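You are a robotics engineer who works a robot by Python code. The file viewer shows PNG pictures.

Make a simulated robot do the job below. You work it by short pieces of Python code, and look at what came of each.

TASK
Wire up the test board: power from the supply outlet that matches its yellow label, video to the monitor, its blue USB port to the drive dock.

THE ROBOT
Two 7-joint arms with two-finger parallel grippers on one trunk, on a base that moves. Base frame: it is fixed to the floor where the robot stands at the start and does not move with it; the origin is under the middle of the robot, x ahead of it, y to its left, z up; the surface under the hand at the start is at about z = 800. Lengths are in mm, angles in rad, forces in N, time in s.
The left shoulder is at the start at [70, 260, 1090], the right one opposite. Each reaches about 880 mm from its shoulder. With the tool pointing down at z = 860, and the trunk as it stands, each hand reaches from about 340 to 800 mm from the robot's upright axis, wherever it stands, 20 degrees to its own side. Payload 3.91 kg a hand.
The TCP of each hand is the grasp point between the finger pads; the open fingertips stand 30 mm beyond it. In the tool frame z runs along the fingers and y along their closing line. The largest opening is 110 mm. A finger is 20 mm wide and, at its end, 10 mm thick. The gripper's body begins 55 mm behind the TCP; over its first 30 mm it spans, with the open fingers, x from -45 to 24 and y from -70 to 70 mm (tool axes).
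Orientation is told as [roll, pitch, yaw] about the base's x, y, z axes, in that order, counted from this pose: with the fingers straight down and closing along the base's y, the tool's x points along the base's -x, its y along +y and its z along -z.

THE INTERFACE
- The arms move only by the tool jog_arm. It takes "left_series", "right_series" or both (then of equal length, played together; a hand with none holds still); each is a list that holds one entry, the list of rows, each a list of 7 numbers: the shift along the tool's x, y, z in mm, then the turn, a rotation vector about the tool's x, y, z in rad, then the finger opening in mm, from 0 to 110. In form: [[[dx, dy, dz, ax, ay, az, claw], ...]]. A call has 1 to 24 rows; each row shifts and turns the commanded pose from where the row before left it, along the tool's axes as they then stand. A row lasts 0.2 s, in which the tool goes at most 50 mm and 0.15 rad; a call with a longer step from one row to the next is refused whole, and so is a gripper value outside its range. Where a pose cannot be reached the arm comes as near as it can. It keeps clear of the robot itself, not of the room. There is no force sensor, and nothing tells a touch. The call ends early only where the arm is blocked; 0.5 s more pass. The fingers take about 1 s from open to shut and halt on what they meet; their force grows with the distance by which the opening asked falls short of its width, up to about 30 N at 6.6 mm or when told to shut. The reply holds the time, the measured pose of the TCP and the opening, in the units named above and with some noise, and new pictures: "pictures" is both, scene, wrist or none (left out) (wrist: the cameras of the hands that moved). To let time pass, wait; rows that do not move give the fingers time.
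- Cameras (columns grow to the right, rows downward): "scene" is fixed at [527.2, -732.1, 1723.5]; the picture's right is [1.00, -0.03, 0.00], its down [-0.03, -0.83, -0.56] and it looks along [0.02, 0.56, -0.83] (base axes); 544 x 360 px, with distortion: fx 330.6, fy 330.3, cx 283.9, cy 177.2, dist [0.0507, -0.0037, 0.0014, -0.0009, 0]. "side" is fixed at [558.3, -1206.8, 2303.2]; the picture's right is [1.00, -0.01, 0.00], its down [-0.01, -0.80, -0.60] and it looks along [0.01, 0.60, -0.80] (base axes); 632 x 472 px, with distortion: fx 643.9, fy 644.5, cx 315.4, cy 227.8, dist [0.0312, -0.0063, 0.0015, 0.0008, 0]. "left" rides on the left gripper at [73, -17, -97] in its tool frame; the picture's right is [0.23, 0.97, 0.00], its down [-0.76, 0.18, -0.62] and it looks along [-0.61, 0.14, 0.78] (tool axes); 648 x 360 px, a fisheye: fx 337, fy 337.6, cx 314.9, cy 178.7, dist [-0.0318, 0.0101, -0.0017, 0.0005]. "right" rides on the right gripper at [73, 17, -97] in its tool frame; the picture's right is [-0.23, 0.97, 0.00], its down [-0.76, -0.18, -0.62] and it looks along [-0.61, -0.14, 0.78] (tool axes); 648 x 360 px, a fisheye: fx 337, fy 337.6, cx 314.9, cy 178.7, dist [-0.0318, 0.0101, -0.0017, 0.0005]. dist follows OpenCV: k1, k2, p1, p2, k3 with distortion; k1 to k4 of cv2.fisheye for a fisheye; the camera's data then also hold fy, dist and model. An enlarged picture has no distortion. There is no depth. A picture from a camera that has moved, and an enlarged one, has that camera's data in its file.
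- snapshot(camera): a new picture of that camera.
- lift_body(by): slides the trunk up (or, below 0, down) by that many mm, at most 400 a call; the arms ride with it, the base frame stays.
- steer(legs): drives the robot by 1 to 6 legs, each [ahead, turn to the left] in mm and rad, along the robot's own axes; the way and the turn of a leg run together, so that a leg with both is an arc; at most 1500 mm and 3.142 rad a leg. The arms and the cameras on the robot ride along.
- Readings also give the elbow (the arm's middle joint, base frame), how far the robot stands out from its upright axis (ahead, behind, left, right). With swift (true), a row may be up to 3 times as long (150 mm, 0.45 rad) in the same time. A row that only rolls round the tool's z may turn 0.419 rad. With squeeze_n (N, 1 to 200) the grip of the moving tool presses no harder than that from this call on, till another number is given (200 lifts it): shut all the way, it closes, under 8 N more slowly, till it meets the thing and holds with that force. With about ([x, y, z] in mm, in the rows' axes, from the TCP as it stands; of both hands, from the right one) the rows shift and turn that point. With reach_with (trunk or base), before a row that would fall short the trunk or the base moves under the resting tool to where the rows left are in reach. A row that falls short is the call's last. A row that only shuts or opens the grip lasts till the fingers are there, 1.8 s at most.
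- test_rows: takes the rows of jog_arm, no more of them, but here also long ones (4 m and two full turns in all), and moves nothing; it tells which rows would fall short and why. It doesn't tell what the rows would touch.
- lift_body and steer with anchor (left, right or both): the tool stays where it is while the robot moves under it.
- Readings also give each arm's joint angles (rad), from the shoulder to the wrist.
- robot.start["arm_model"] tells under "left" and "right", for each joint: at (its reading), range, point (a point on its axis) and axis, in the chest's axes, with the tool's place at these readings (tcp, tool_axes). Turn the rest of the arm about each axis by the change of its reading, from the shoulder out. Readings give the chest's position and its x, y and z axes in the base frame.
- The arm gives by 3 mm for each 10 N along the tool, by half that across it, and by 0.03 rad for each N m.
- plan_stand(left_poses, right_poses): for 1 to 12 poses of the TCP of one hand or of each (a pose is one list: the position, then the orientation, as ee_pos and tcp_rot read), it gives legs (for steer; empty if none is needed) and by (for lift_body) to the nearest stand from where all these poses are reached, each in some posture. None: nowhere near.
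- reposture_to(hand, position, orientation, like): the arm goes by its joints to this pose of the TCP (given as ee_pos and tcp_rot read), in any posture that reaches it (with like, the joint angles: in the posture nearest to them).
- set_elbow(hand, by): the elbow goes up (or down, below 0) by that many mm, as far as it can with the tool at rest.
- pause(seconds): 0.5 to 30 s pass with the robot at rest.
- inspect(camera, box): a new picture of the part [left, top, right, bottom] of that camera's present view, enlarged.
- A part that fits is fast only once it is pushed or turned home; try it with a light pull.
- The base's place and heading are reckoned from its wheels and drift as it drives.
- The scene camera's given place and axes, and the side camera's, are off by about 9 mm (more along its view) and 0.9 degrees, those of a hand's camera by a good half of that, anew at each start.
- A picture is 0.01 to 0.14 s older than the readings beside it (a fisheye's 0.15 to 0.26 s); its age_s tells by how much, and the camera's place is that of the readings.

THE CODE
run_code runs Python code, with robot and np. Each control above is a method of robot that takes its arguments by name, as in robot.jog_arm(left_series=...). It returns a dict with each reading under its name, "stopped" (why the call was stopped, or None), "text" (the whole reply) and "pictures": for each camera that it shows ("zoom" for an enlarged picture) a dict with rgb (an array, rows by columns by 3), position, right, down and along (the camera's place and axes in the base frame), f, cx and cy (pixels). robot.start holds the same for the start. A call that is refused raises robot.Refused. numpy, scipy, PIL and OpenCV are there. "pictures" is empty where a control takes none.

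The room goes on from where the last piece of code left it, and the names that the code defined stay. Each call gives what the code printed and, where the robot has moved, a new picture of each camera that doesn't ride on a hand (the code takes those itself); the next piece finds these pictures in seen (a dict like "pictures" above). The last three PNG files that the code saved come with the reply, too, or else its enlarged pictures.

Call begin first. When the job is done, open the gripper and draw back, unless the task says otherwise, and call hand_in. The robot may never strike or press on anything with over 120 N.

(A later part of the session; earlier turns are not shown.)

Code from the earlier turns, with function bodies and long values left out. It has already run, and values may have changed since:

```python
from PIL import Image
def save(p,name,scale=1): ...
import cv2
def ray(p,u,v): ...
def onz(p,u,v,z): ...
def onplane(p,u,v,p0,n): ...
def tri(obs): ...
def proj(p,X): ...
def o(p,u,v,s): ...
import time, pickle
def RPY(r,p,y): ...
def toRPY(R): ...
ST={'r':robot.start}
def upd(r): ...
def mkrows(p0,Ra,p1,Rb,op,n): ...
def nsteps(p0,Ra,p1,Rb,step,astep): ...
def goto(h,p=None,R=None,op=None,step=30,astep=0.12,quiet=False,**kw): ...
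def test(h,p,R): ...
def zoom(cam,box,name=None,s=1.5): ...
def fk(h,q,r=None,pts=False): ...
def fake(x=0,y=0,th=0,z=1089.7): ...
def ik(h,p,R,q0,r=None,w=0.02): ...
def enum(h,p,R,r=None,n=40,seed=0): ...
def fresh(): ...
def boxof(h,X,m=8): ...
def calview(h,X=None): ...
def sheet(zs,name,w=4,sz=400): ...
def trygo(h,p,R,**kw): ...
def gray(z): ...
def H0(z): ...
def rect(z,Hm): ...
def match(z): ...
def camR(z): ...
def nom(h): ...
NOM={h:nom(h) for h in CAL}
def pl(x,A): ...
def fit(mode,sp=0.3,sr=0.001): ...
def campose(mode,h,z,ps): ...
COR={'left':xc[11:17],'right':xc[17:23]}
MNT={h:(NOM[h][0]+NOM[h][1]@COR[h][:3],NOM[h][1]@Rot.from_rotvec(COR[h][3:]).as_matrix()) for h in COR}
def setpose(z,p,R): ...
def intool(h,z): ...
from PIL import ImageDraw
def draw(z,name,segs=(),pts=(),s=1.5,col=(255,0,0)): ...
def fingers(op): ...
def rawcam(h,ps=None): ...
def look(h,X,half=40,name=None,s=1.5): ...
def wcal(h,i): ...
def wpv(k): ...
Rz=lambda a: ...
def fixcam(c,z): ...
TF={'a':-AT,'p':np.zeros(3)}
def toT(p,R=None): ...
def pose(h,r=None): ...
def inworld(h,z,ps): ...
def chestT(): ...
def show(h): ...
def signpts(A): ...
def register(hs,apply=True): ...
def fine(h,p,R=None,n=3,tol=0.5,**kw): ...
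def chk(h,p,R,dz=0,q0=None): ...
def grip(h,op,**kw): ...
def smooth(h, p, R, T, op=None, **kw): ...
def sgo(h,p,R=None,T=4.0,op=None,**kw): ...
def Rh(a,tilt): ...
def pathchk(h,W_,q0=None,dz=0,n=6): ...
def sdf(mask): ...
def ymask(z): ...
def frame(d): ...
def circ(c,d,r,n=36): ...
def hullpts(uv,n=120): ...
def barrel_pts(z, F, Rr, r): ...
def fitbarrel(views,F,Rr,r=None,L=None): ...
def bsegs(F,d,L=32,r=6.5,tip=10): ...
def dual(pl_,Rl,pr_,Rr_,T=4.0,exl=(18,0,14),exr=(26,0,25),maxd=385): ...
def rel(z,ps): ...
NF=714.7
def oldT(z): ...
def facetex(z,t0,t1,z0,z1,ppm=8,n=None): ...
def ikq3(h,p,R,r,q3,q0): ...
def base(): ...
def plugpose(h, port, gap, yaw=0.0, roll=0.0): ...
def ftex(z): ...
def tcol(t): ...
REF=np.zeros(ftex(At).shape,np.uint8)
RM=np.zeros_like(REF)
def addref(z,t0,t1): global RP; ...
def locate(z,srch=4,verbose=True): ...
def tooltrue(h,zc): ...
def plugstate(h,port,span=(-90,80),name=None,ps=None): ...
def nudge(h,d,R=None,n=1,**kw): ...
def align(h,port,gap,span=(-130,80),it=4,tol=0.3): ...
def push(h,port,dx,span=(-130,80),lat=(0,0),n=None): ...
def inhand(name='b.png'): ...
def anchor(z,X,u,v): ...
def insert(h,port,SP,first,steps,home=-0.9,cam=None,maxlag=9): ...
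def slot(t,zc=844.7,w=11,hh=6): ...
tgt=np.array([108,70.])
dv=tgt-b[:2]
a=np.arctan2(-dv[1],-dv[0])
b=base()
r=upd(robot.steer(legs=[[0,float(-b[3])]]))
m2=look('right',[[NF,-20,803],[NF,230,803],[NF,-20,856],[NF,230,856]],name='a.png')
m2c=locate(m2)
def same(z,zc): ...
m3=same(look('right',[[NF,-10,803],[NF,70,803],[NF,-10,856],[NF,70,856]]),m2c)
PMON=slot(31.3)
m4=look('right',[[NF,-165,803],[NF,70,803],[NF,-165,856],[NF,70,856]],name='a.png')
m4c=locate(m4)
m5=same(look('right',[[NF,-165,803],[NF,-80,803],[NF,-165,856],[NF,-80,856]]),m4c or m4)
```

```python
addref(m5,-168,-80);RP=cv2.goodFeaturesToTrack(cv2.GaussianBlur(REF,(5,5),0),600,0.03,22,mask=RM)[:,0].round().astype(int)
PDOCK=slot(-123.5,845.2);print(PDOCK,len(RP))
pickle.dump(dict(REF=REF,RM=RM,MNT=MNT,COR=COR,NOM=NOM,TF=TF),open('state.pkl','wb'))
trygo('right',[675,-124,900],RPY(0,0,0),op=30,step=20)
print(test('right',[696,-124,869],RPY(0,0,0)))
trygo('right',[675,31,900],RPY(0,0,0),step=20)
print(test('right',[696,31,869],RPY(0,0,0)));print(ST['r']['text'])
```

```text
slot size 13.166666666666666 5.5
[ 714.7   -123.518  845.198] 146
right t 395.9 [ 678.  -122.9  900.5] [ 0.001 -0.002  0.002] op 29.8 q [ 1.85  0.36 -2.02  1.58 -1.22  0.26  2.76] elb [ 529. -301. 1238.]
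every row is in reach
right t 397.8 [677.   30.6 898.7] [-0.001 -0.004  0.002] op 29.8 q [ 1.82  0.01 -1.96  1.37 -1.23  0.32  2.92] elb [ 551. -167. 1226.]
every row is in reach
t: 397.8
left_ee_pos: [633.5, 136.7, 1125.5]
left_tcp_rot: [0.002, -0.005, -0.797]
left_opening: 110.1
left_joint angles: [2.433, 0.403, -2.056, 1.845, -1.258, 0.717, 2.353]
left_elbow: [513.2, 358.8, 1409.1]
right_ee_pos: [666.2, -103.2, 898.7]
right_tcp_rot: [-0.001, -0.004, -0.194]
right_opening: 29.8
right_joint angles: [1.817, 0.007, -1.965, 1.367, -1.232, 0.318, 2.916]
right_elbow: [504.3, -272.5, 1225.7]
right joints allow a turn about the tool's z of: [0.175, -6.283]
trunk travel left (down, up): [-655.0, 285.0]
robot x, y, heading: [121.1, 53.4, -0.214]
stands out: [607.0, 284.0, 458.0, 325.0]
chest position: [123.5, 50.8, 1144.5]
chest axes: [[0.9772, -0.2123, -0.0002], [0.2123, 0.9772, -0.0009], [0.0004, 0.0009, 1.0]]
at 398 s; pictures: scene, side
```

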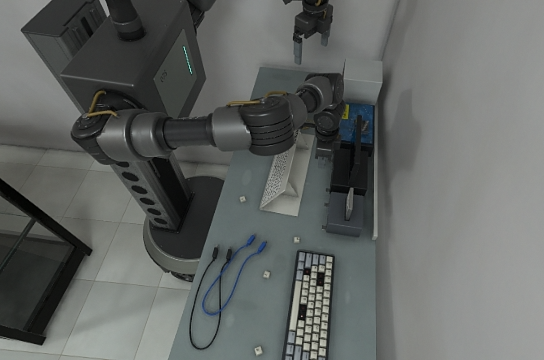

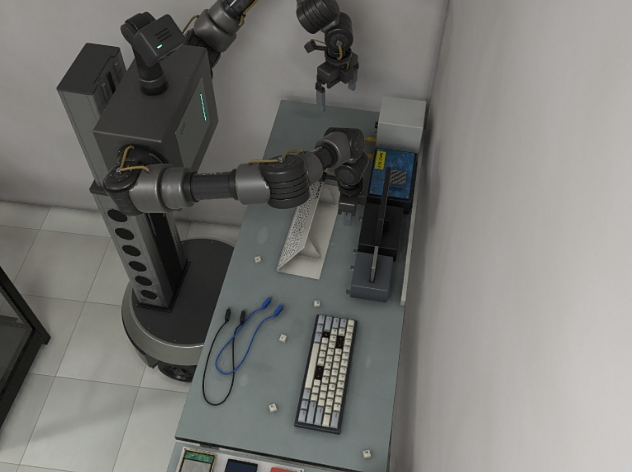

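```python
trygo('right',[670,20,1060],RPY(0,0,0.3),op=110)
trygo('left',[640,230,1130],RPY(0,0,-0.6))
upd(robot.lift_body(by=170))
trygo('right',[540,-300,1080],RPY(0,0,1.2))
trygo('right',[470,-450,1000],RPY(0,0.1,1.57));fresh()
p=robot.snapshot(camera='right')['pictures']['right']; save(p,'a.png',2);raw=inworld('right',p,pose('right'))
def toptex(z,n0,n1,t0,t1,zz=803,ppm=3):
    w,h=int((t1-t0)*ppm),int((n1-n0)*ppm);U,V=np.meshgrid(np.arange(w),np.arange(h))
    X=np.stack([n1-V/ppm,t1-U/ppm,np.full(U.shape,zz)],-1).reshape(-1,3);uv=proj(z,X).reshape(h,w,2).astype(np.float32)
    im=Image.fromarray(cv2.remap(z['rgb'],uv[...,0],uv[...,1],cv2.INTER_CUBIC));d=ImageDraw.Draw(im)
    for n in range(int(np.ceil(n0/50))*50,int(n1),50): d.line([0,(n1-n)*ppm,12,(n1-n)*ppm],fill=(255,255,0));d.text((14,(n1-n)*ppm-5),str(n),fill=(255,255,0))
    for t in range(int(np.ceil(t0/50))*50,int(t1),50): d.line([(t1-t)*ppm,0,(t1-t)*ppm,12],fill=(255,255,0));d.text(((t1-t)*ppm-10,14),str(t),fill=(255,255,0))
    return im
sc=fixcam('scene',zoom('scene',[175,220,300,360]));toptex(sc,340,660,-600,-180).save('b.png')
```

```text
right t 399.6 [ 668.9   16.9 1060.9] [0.005 0.006 0.293] op 109.8 q [ 2.17  0.   -2.03  1.37 -1.25  0.68  2.59] elb [ 498. -165. 1347.]
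left t 400.4 [ 639.3  227.5 1130.1] [-0.001  0.008 -0.598] op 110.1 q [ 2.38  0.26 -2.1   1.62 -1.28  0.77  2.24] elb [ 459.  403. 1404.]
right t 406.1 [ 541.3 -302.3 1081.3] [-0.004 -0.005  1.203] op 109.8 q [ 2.12  0.91 -2.27  2.15 -1.18  0.14  1.5 ] elb [ 398. -475. 1427.]
right t 408.1 [ 467.  -447.5 1001.4] [0.002 0.105 1.566] op 109.8 q [ 2.04  1.31 -2.36  2.08 -1.29 -0.13  0.71] elb [ 293. -546. 1349.]
at 409 s; pictures: scene, side, a.png, b.png
```

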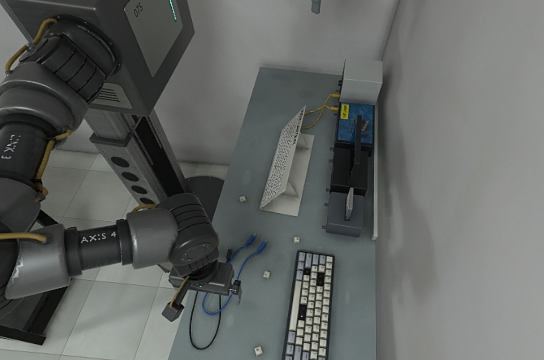

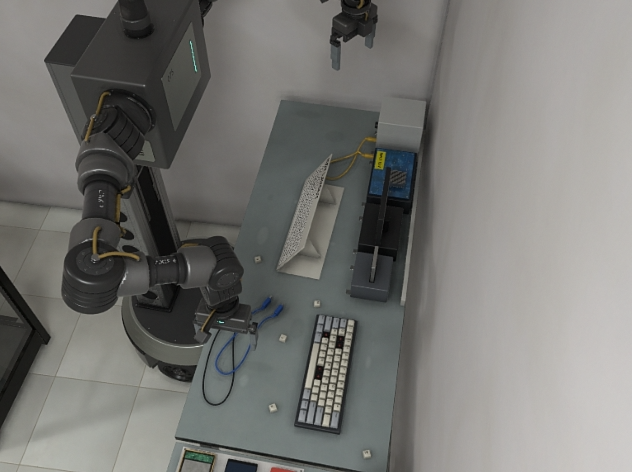

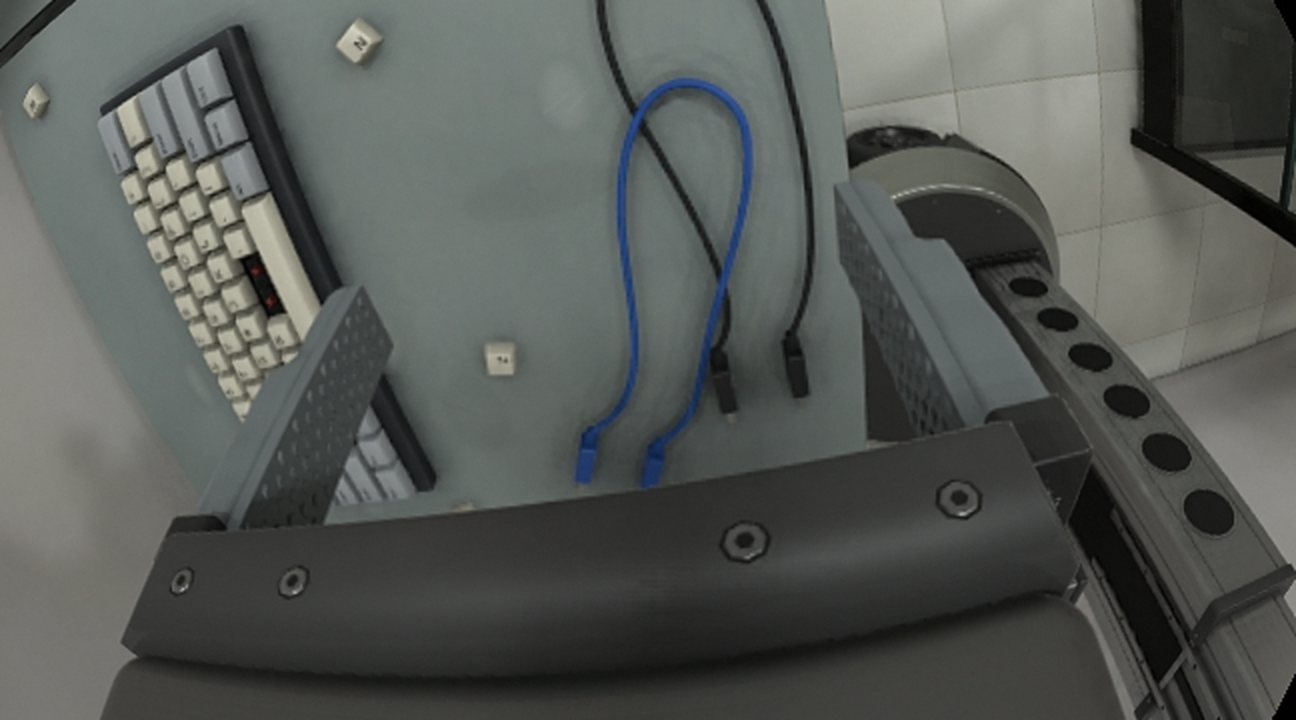

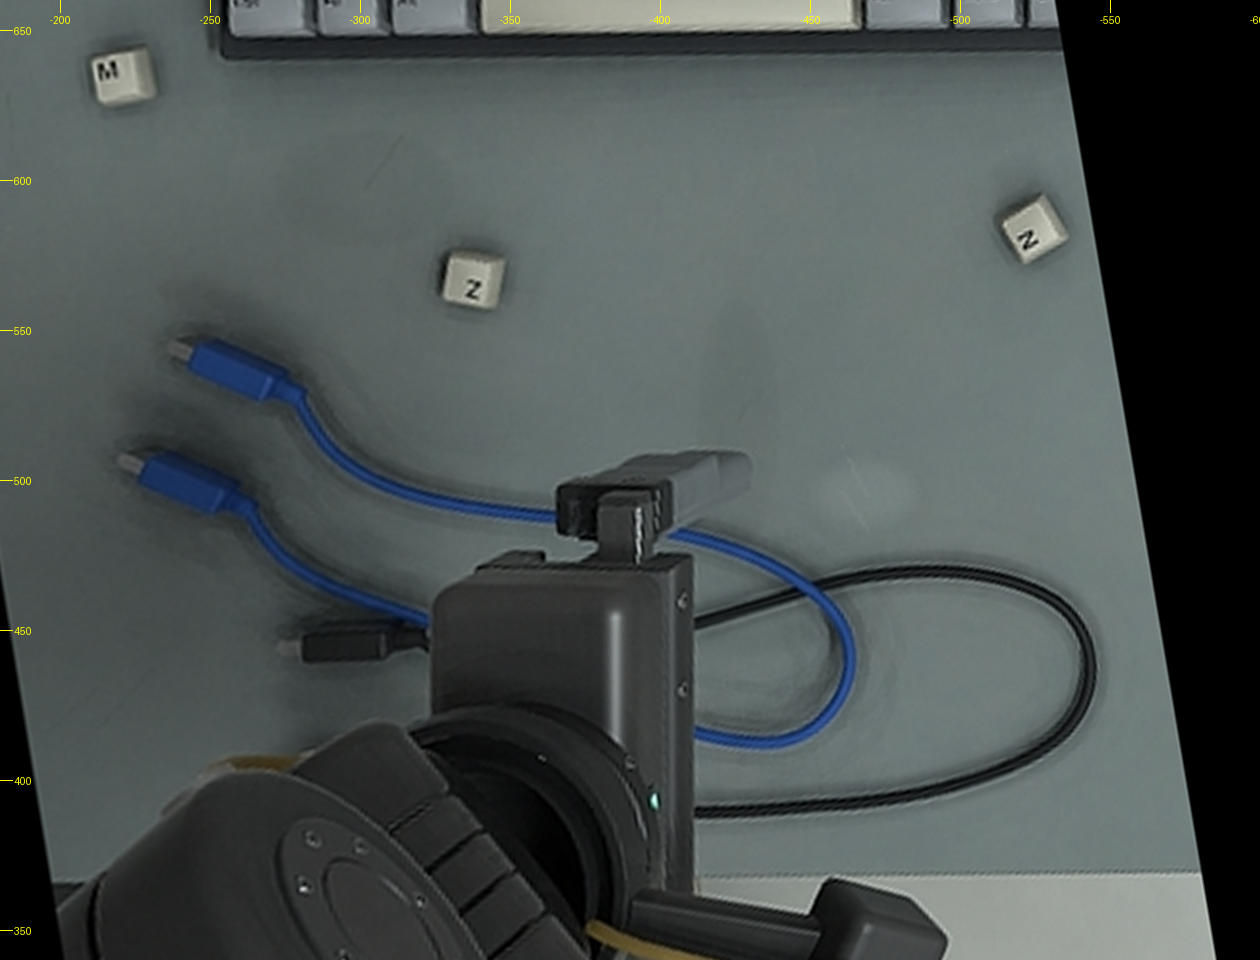

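```python
zz=look('right',[[400,-500,800],[540,-240,800],[540,-500,800],[400,-240,800]]);toptex(zz,360,600,-520,-200,803,4).save('a.png')
trygo('right',[425,-462,900],RPY(0,0,0.1),op=30);fresh()
z2_=look('right',[[440,-463,803]],70,'b.png');toptex(z2_,400,490,-510,-410,803,10).save('c.png')
```

```text
right t 411.8 [ 425.  -463.7  900.6] [ 0.004 -0.002  0.105] op 29.7 q [ 1.6   1.42 -2.2   1.95 -1.   -0.2   1.91] elb [ 253. -559. 1296.]
at 412 s; pictures: scene, side, a.png, b.png, c.png
```

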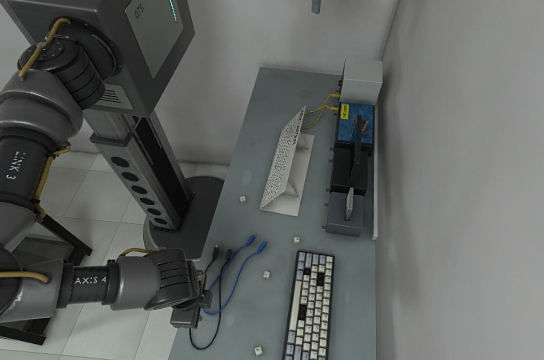

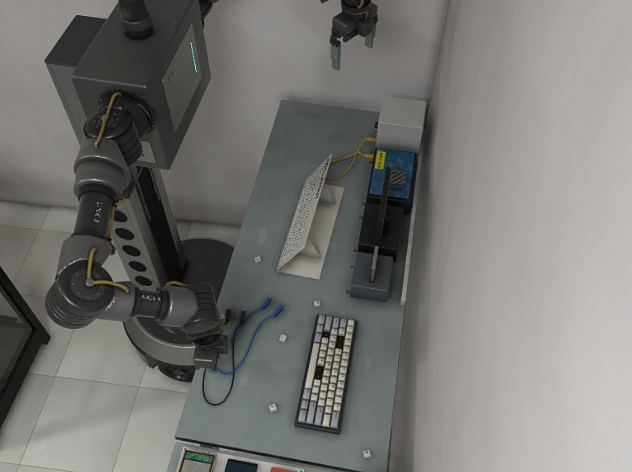

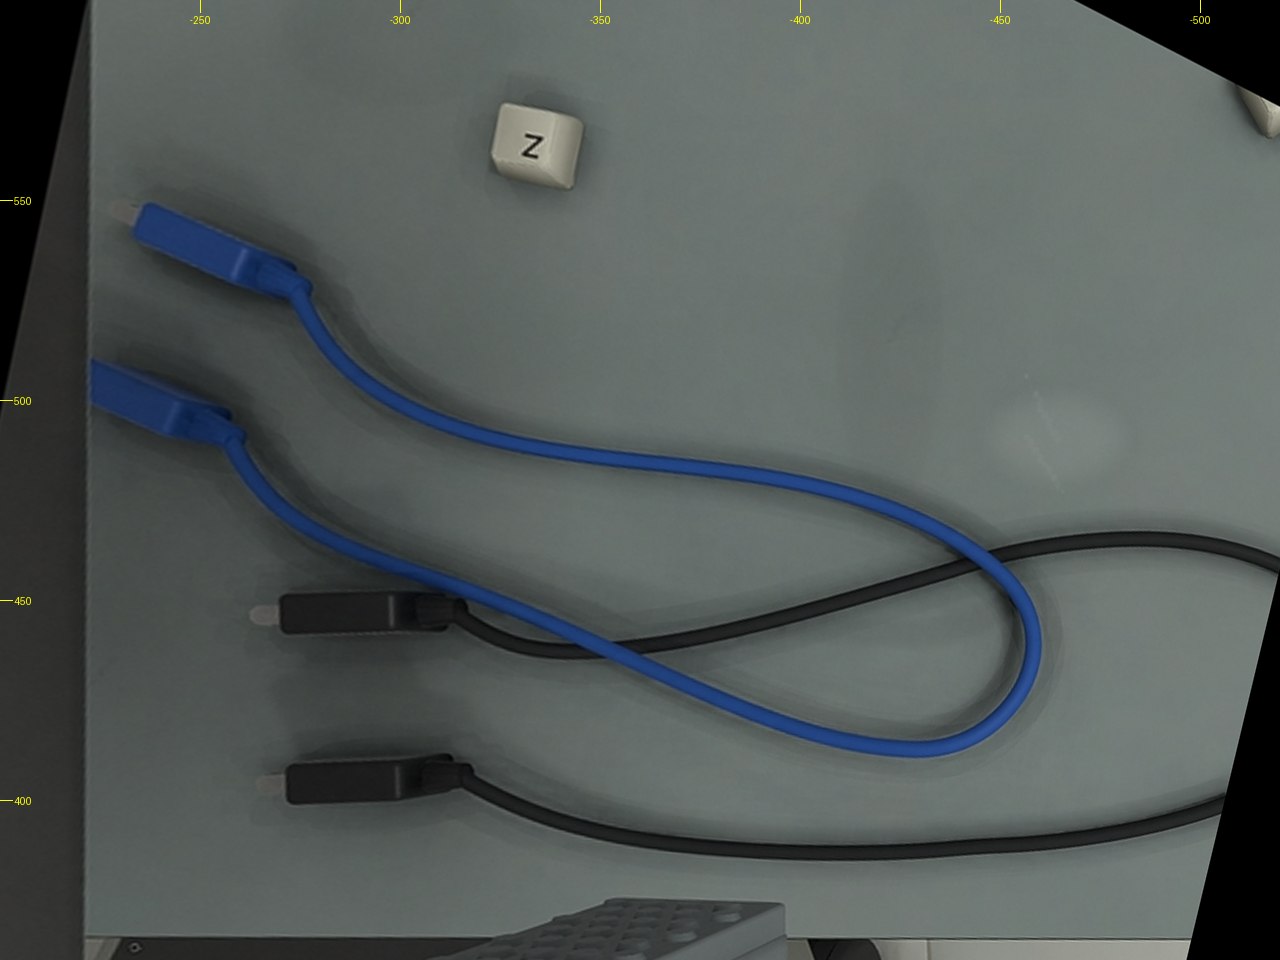

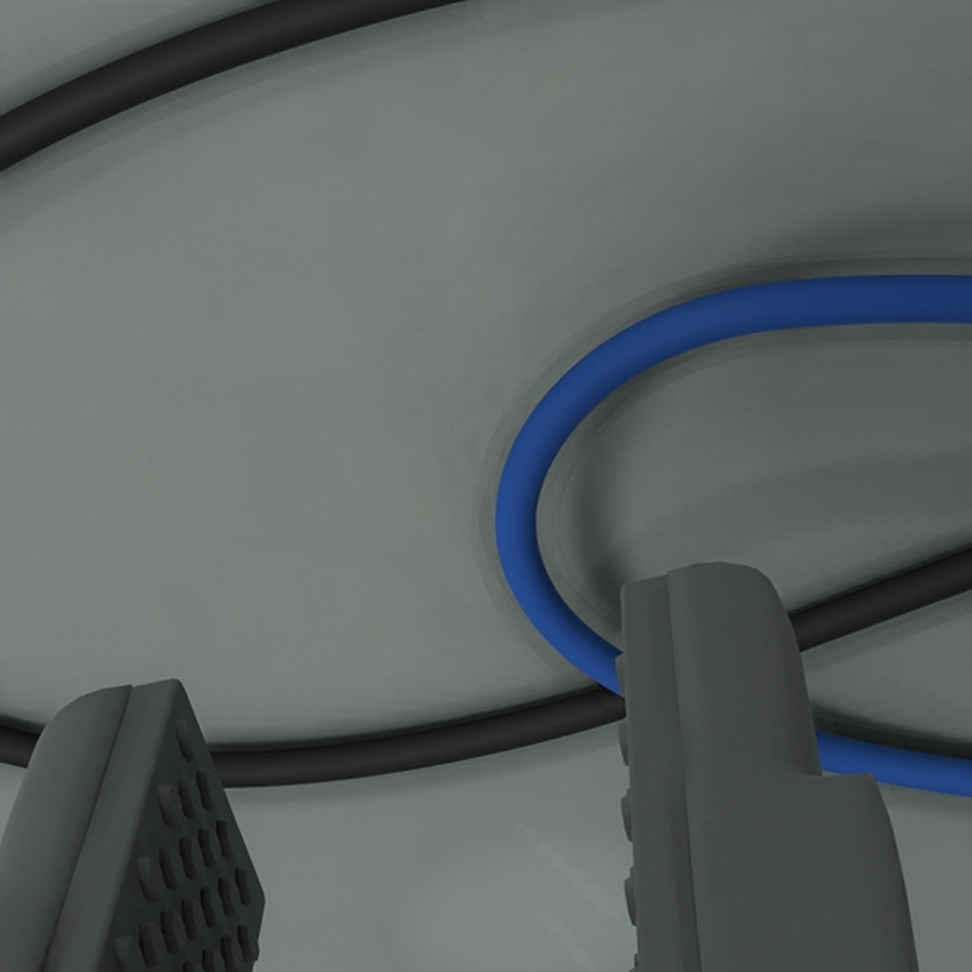

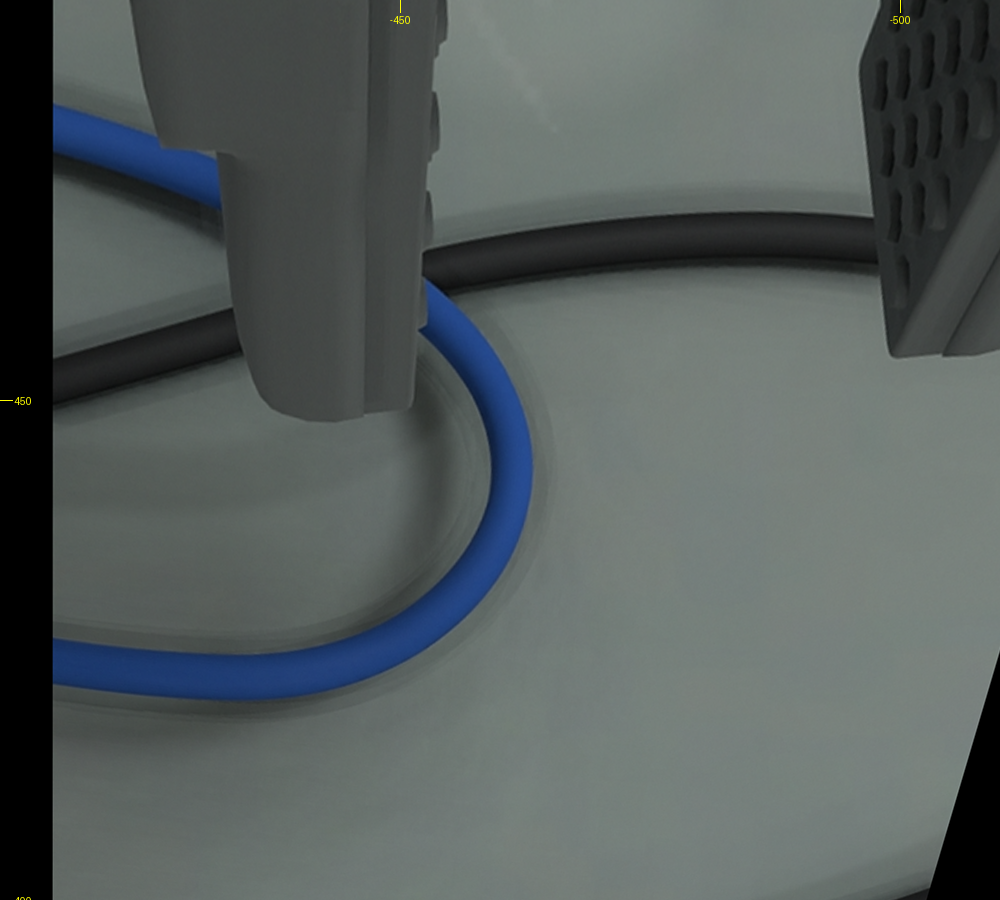

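```python
Rg=RPY(0,0,0)
fine('right',[438,-460,850],Rg,op=18,step=15,n=2,tol=1)
goto('right',[438,-460,833.5],Rg,step=6)
grip('right',0)
look('right',[[440,-463,808]],70,'a.png')
goto('right',[440,-458,852],Rg,step=8)
sgo('right',[520,-459,850],RPY(0,0,0.35),2.4)
goto('right',[520,-461,834],RPY(0,0,0.35),step=6)
grip('right',20)
goto('right',[515,-461,900],RPY(0,0,0.35),step=12)
trygo('right',[470,-430,1000],RPY(0,0.1,1.57),op=110);fresh()
zz=look('right',[[400,-500,800],[560,-230,800],[560,-500,800],[400,-230,800]]);toptex(zz,360,600,-520,-200,803,4).save('b.png')
```

```text
right t 414.1 [ 438.6 -460.8  849.3] [-0.003 -0.005 -0.004] op 17.8 q [ 1.41  1.32 -2.16  1.83 -0.85 -0.22  1.99] elb [ 285. -547. 1274.]
right t 415.1 [ 436.8 -461.8  835.1] [0.002 0.006 0.002] op 17.8 q [ 1.31  1.3  -2.1   1.78 -0.82 -0.21  1.97] elb [ 289. -547. 1264.]
right t 415.8 [ 437.6 -462.4  833.9] [0.003 0.007 0.008] op 2.8 q [ 1.32  1.3  -2.1   1.78 -0.82 -0.21  1.96] elb [ 290. -546. 1260.]
right t 416.8 [ 439.5 -456.4  853.8] [ 0.004  0.004 -0.001] op 2.8 q [ 1.35  1.33 -2.08  1.83 -0.88 -0.22  2.  ] elb [ 284. -547. 1271.]
right t 419.3 [ 519.1 -459.1  848.6] [-0.004 -0.005  0.346] op 2.8 q [ 1.42  1.15 -2.11  1.61 -0.89 -0.09  1.66] elb [ 346. -524. 1261.]
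right t 420.2 [ 520.8 -460.8  833.7] [-0.001  0.004  0.354] op 2.8 q [ 1.38  1.12 -2.11  1.56 -0.86 -0.08  1.63] elb [ 355. -519. 1254.]
right t 421.0 [ 520.7 -460.9  833.5] [-0.001  0.004  0.354] op 19.8 q [ 1.38  1.12 -2.11  1.56 -0.86 -0.08  1.63] elb [ 355. -519. 1254.]
right t 422.7 [ 515.5 -462.1  901.5] [-0.001  0.002  0.354] op 19.8 q [ 1.51  1.21 -2.06  1.69 -1.03 -0.09  1.66] elb [ 331. -533. 1290.]
right t 425.3 [ 470.  -430.3  999.6] [-0.001  0.095  1.566] op 109.9 q [ 1.77  1.31 -2.03  2.1  -1.38 -0.16  0.76] elb [ 297. -548. 1326.]
at 426 s; pictures: scene, side, a.png, b.png
```

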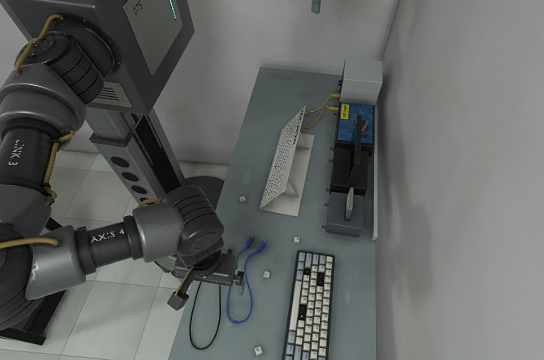

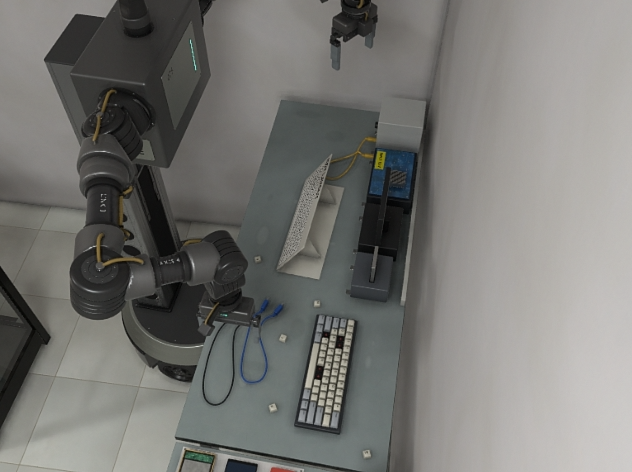

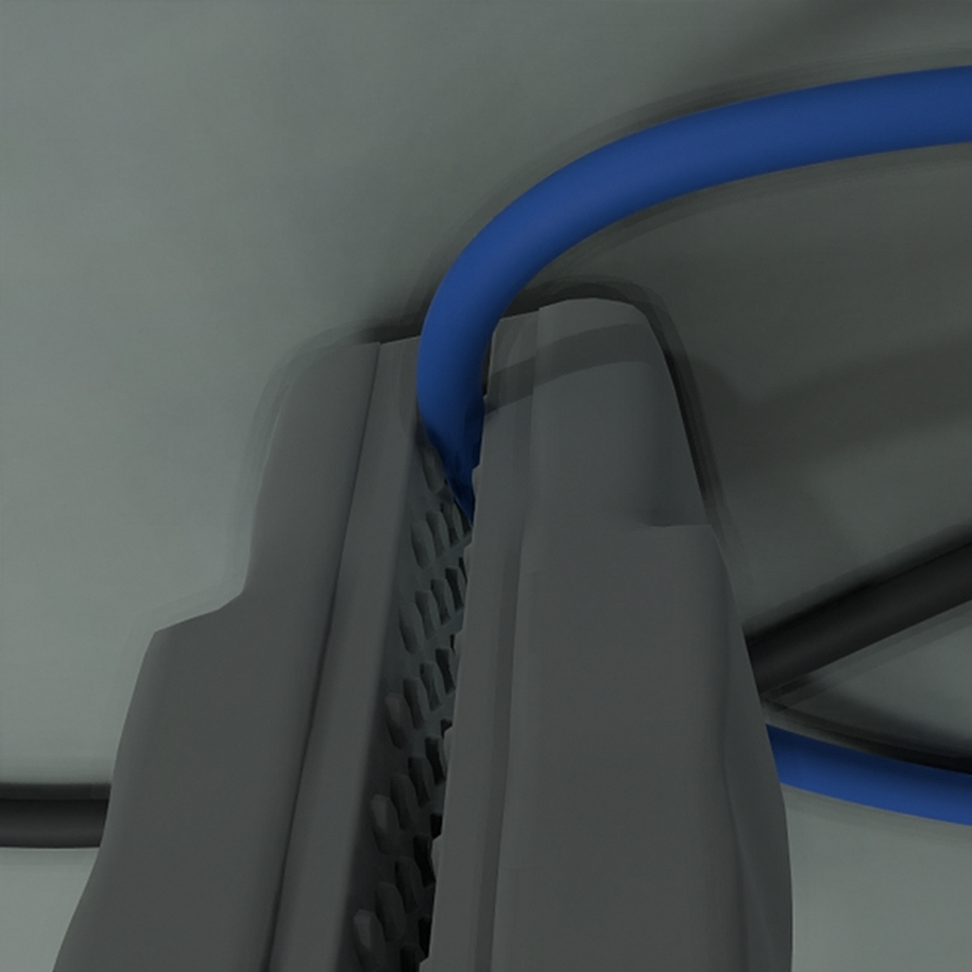

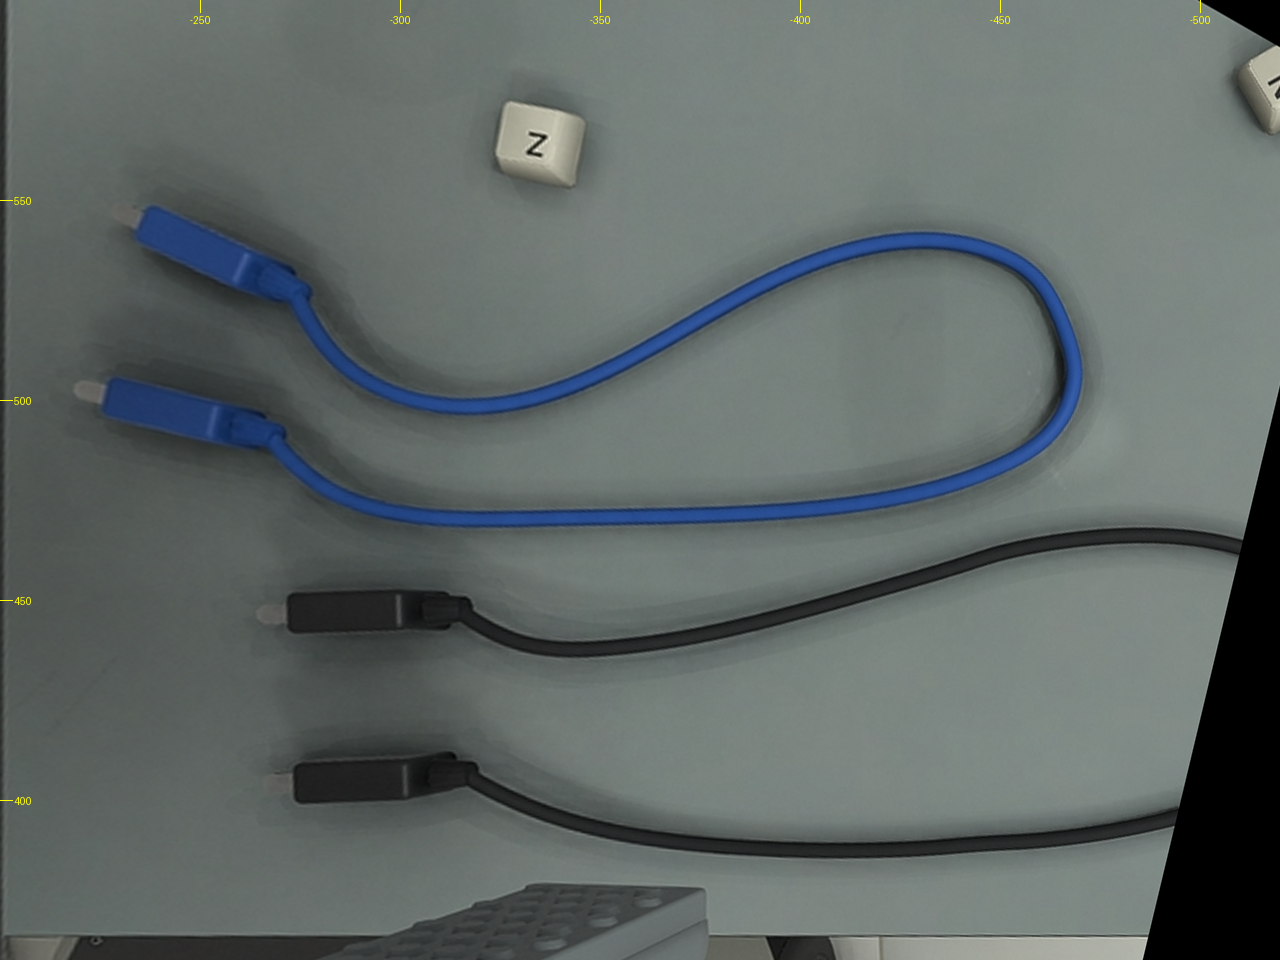

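```python
trygo('right',[600,-150,1150],RPY(0,0,1.57))
r=upd(robot.steer(legs=[[0,-0.58]]));print(base(),r['stands out']);show('left');show('right')
trygo('right',[470,-380,960],RPY(0,0,1.57),op=60);fresh()
k1v=look('right',[[447,-298,812]],45,'a.png')
trygo('right',[447,-325,880],RPY(0,0,1.57),op=40);fresh()
k2v=look('right',[[447,-298,812]],55,'b.png')
```

```text
right t 428.7 [ 601.6 -148.5 1149.4] [-0.002 -0.001  1.569] op 109.9 q [ 2.08  0.51 -2.    1.96 -1.25  0.34  1.4 ] elb [ 484. -351. 1470.]
[ 115.73    74.646 1313.4     -0.597] [574.0, 284.0, 413.0, 493.0]
left t 430.8 [ 638.3  -83.1 1299.8] [-0.003 -0.001 -1.175] op 110.1 q [ 2.39  0.27 -2.11  1.62 -1.26  0.77  2.25] elb [ 580.  163. 1577.]
right t 430.8 [ 400.4 -376.9 1148.5] [-0.003 -0.002  0.992] op 109.9 q [ 2.08  0.51 -2.    1.96 -1.25  0.34  1.4 ] elb [ 186. -482. 1473.]
right t 432.8 [ 468.5 -381.8  958.3] [0.001 0.004 1.568] op 60.1 q [ 1.7   0.3  -2.17  1.57 -1.01  0.12  0.67] elb [ 283. -460. 1342.]
right t 434.6 [ 447.3 -322.2  881.2] [ 0.003 -0.004  1.565] op 39.9 q [ 1.51  0.25 -2.14  1.6  -0.99 -0.07  0.75] elb [ 297. -445. 1279.]
at 435 s; pictures: scene, side, a.png, b.png
```

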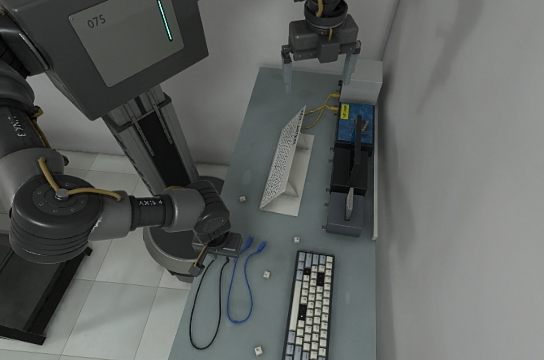

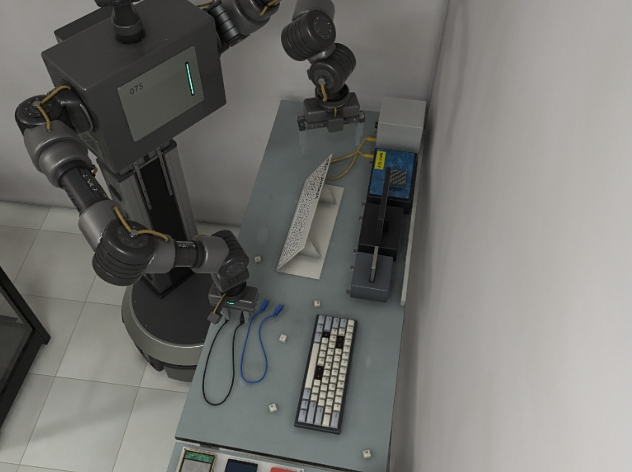

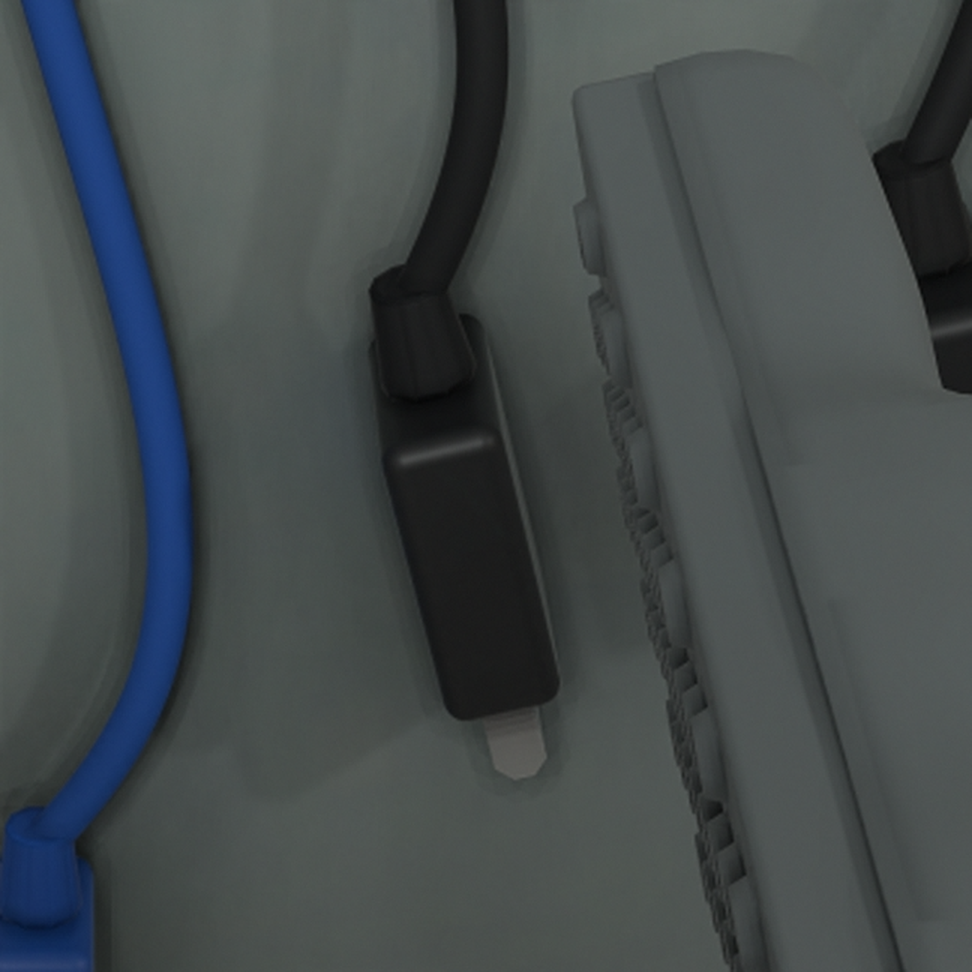

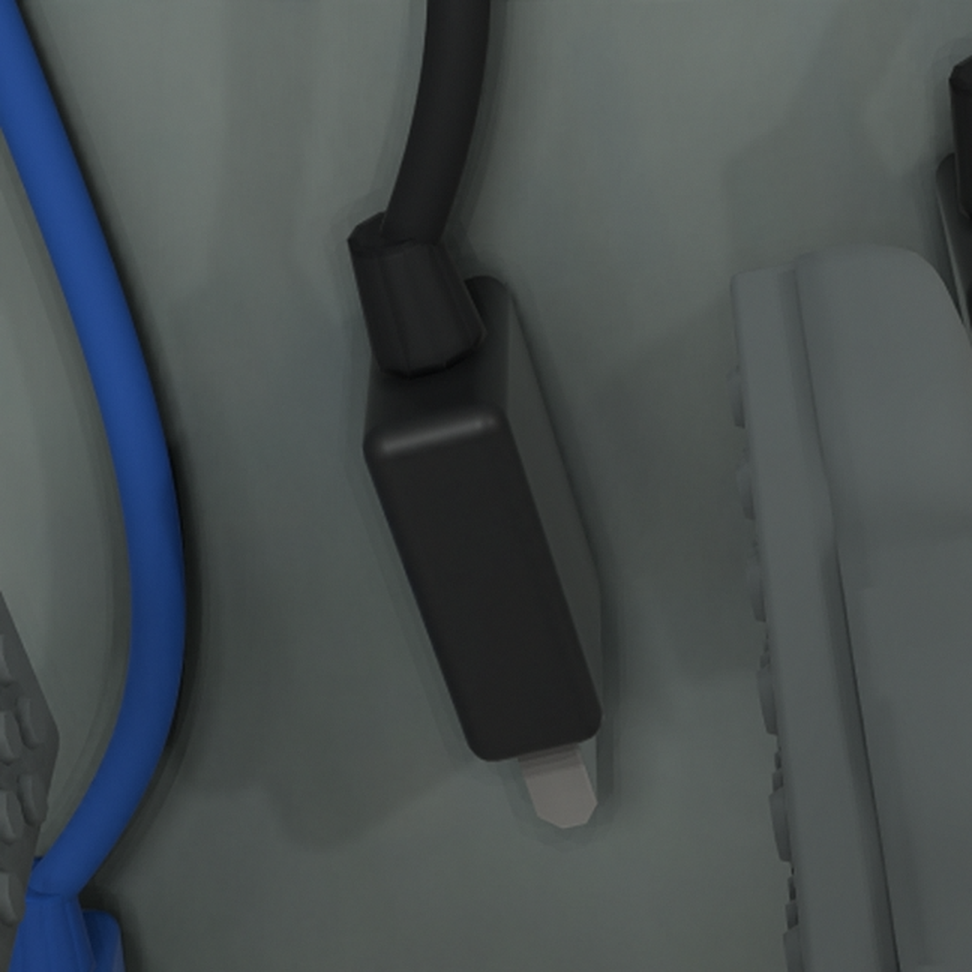

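```python
a=tri([o(k1v,441,447,1.5),o(k2v,436,431,1.5)]);b=tri([o(k1v,505,713,1.5),o(k2v,540,750,1.5)]);c=tri([o(k1v,521,775,1.5),o(k2v,575,824,1.5)]);print(a,b,c)
for z,r_,f_ in ((k1v,(441,447),(505,713)),(k2v,(436,431),(540,750))):
    Ra_=onz(*o(z,*r_,1.5),819.5);Fa=onz(*o(z,*f_,1.5),819.5);ya=np.arctan2(*(Fa-Ra_)[1::-1]);print(Ra_,Fa,ya,np.linalg.norm(Fa-Ra_))
print('width',np.linalg.norm(onz(*o(k2v,409,580,1.5),818)-onz(*o(k2v,549,555,1.5),818)))
C0=(Ra_+Fa)/2;Rg=RPY(0,0,ya)
fine('right',[C0[0],C0[1],860],Rg,op=24,step=12,n=2,tol=0.8)
goto('right',[C0[0],C0[1],837],Rg,step=6)
grip('right',0)
look('right',[C0],70,'a.png')
goto('right',[C0[0]-5,C0[1]-15,900],Rg,step=12)
```

```text
(array([ 449.139, -305.561,  813.25 ]), [0.01, 0.01]) (array([ 448.259, -278.503,  814.155]), [0.05, 0.05]) (array([ 448.071, -267.623,  809.136]), [0.2, 0.2])
[ 448.966 -309.379  819.5  ] [ 448.119 -282.442  819.5  ] 1.6022111897773705 26.95003998074852
[ 448.07  -308.985  819.5  ] [ 447.383 -282.228  819.5  ] 1.5964812251719955 26.766364661238185
width 9.841715080484827
right t 436.8 [ 447.6 -295.   860. ] [-0.002 -0.001  1.596] op 24.1 q [ 1.46  0.2  -2.14  1.59 -0.98 -0.12  0.77] elb [ 308. -429. 1261.]
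right t 438.0 [ 446.7 -296.3  836.2] [-0.002 -0.001  1.596] op 24.1 q [ 1.41  0.18 -2.15  1.53 -0.95 -0.13  0.73] elb [ 305. -423. 1243.]
right t 438.7 [ 446.8 -296.4  835.9] [-0.002 -0.001  1.596] op 8.9 q [ 1.41  0.18 -2.15  1.53 -0.95 -0.13  0.73] elb [ 305. -423. 1243.]
right t 440.4 [ 444.1 -309.1  901.9] [0.005 0.001 1.596] op 8.9 q [ 1.55  0.24 -2.12  1.67 -1.02 -0.07  0.8 ] elb [ 299. -443. 1293.]
at 440 s; pictures: scene, side, a.png
```

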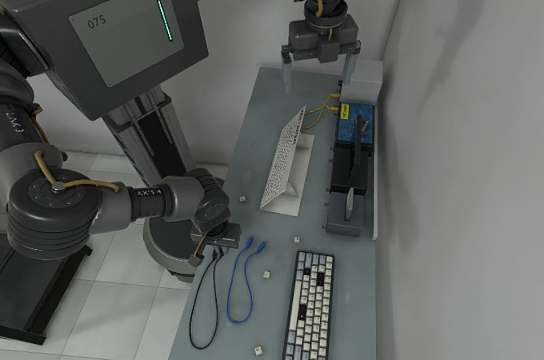

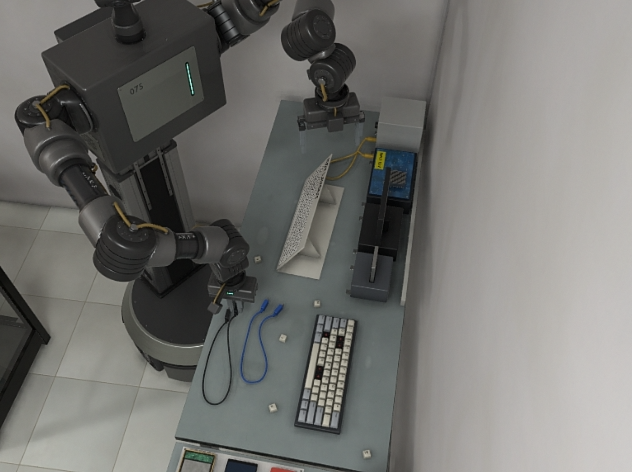

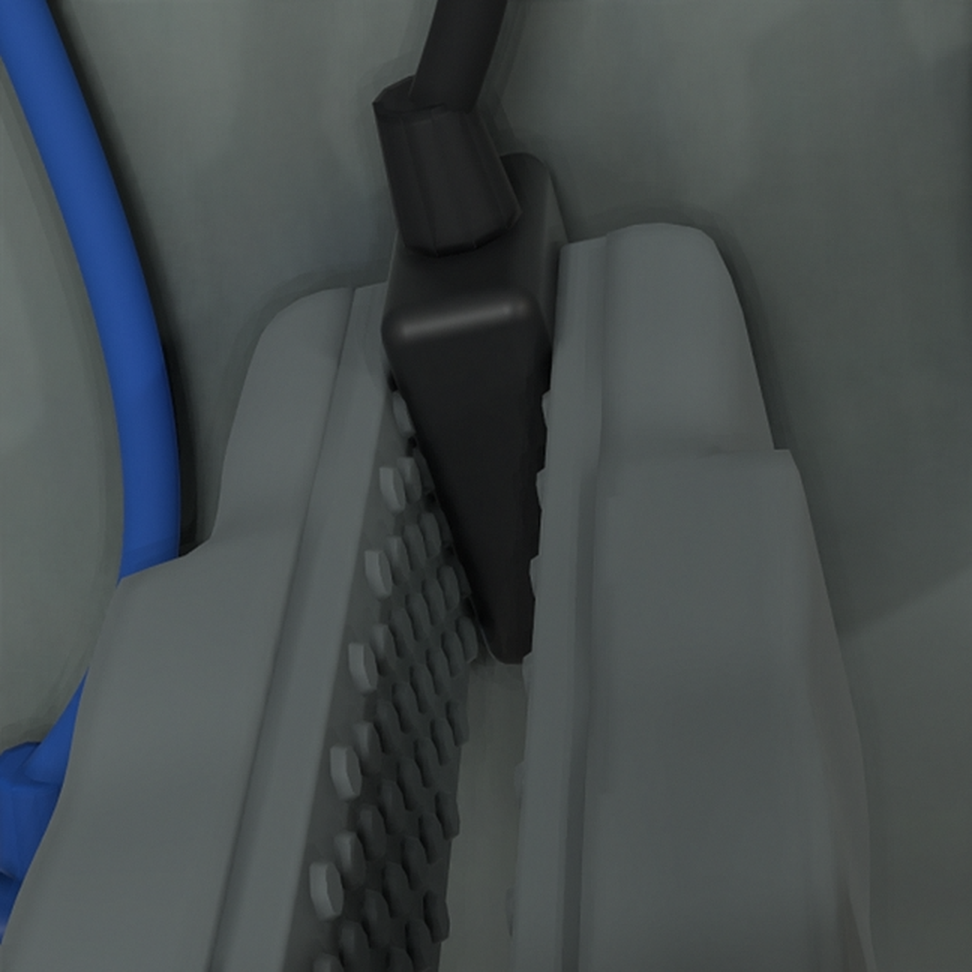

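```python
Rg=RPY(0,0,1.5)
ok=sgo('right',[425,-420,1100],Rg,3.2)
if ok: ok=sgo('right',[415,-350,1290],Rg,3.2)
upd(robot.lift_body(by=110));show('right')
s1=zoom('scene',[160,130,330,360],'a.png',2)
```

```text
right t 443.7 [ 424.1 -420.1 1097.7] [-0.002 -0.002  1.503] op 8.9 q [ 1.96  0.5  -2.05  1.77 -1.22  0.28  0.71] elb [ 206. -492. 1429.]
right t 447.3 [ 415.8 -350.1 1291.6] [-0.002 -0.002  1.503] op 8.9 q [ 2.42  0.37 -2.08  1.82 -1.23  0.72  0.84] elb [ 171. -411. 1577.]
right t 449.2 [ 416.2 -350.  1401.4] [ 0.    -0.002  1.503] op 8.9 q [ 2.43  0.37 -2.08  1.81 -1.23  0.73  0.84] elb [ 170. -411. 1687.]
at 449 s; pictures: scene, side, a.png
```

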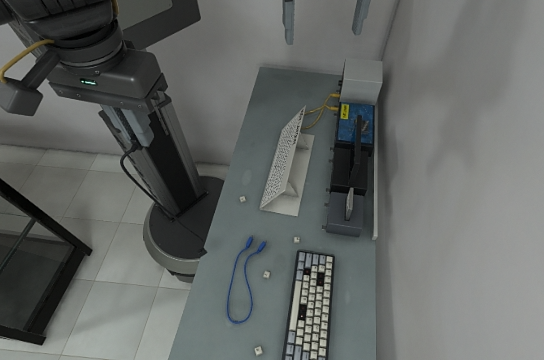

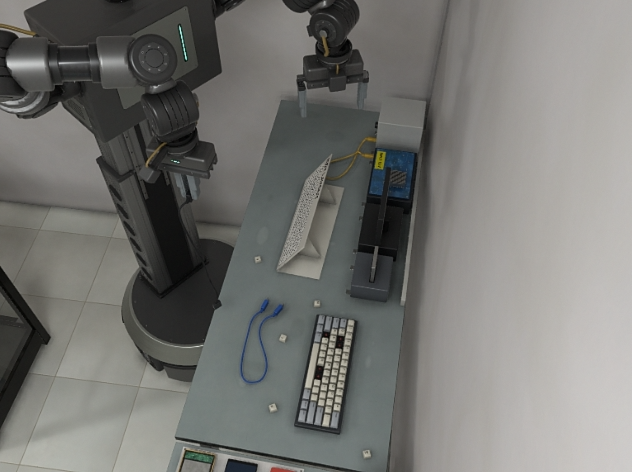

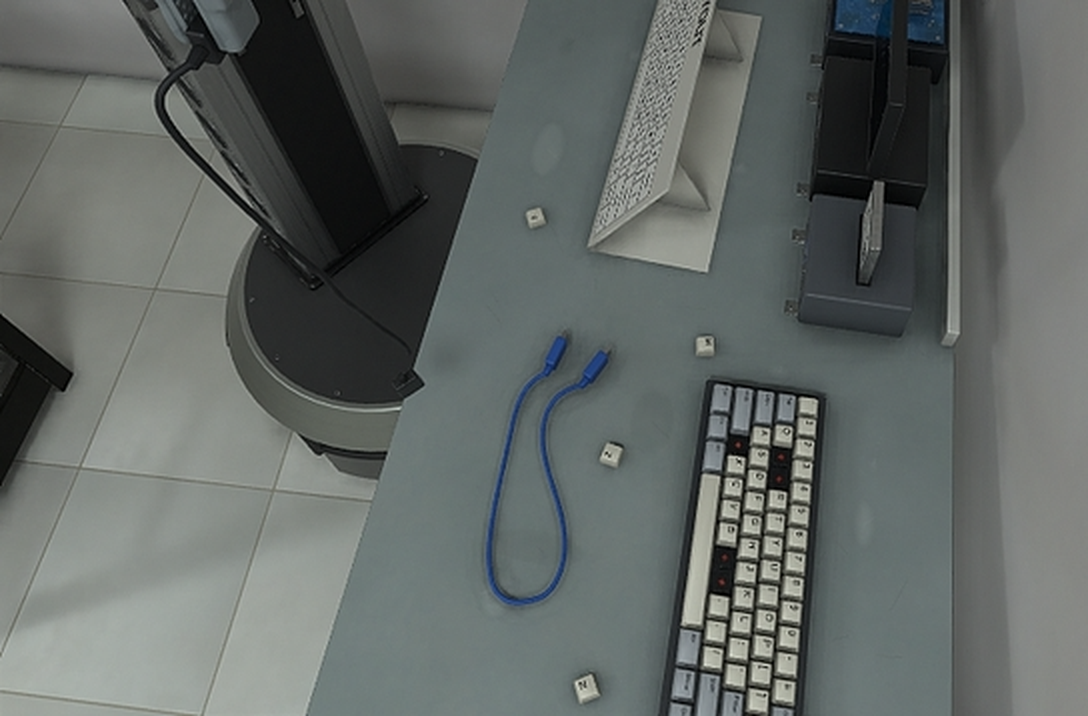

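```python
BB=base();HA=BB[3]
def Bf(x,y,z): return np.r_[(Rz(HA)@[x,y,0])[:2]+BB[:2],z]
sgo('right',[415,-350,1500],RPY(0,-0.2,1.2),2.6)
trygo('left',Bf(494,236,1330),RPY(0,0,-2.2+HA))
sgo('right',Bf(535,-20,1610),RPY(0,-0.7,0.87+HA),4)
for p,R in [(Bf(533,215,1250),Rh(-0.62+HA,1.57)),(Bf(530,185,1160),Rh(-0.62+HA,1.0)),(Bf(480,100,1090),Rh(-0.72+HA,0.4)),(Bf(455,70,1060),Rh(-0.72+HA,0.0))]:
    if not trygo('left',p,R): break
upd(robot.pause(seconds=10))
p=robot.snapshot(camera='left')['pictures']['left']; save(p,'a.png',2);raw=inworld('left',p,pose('left'))
```

```text
right t 455.3 [ 414.9 -349.8 1498.2] [ 0.003 -0.193  1.196] op 8.9 q [ 2.55  0.39 -2.1   1.59 -1.28  1.01  0.95] elb [ 137. -398. 1716.]
left t 458.6 [ 655.7   -5.  1329.5] [-0.002 -0.005 -2.797] op 110.1 q [ 2.35  0.48 -2.21  1.92 -1.13  0.56  0.71] elb [ 621.  232. 1655.]
right t 463.1 [ 545.6 -240.6 1611.6] [-0.    -0.704  0.27 ] op 8.9 q [ 2.45  0.3  -1.62  1.48 -1.13  0.51  2.22] elb [ 175. -383. 1710.]
left t 466.4 [ 676.   -47.1 1251.5] [-0.002  0.006  1.922] op 110.1 q [ 2.14  0.41 -2.2   1.8  -1.08  0.41 -0.87] elb [ 647.  184. 1597.]
left t 468.1 [ 656.   -68.1 1157.1] [-0.003  0.563  1.923] op 110.1 q [ 1.85  0.66 -2.17  2.13 -0.66 -0.41 -0.9 ] elb [ 693.  256. 1495.]
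left t 469.9 [ 568.7 -112.1 1092.1] [-0.011  1.171  1.824] op 110.1 q [ 1.04  0.75 -2.    2.16  0.58 -0.69 -2.23] elb [ 657.  309. 1266.]
left t 471.2 [ 531.6 -121.  1059. ] [ 2.818  1.562 -1.648] op 110.1 q [ 0.72  0.61 -1.97  1.89  1.04 -0.18 -2.51] elb [ 595.  297. 1168.]
at 481 s; pictures: scene, side, a.png
```

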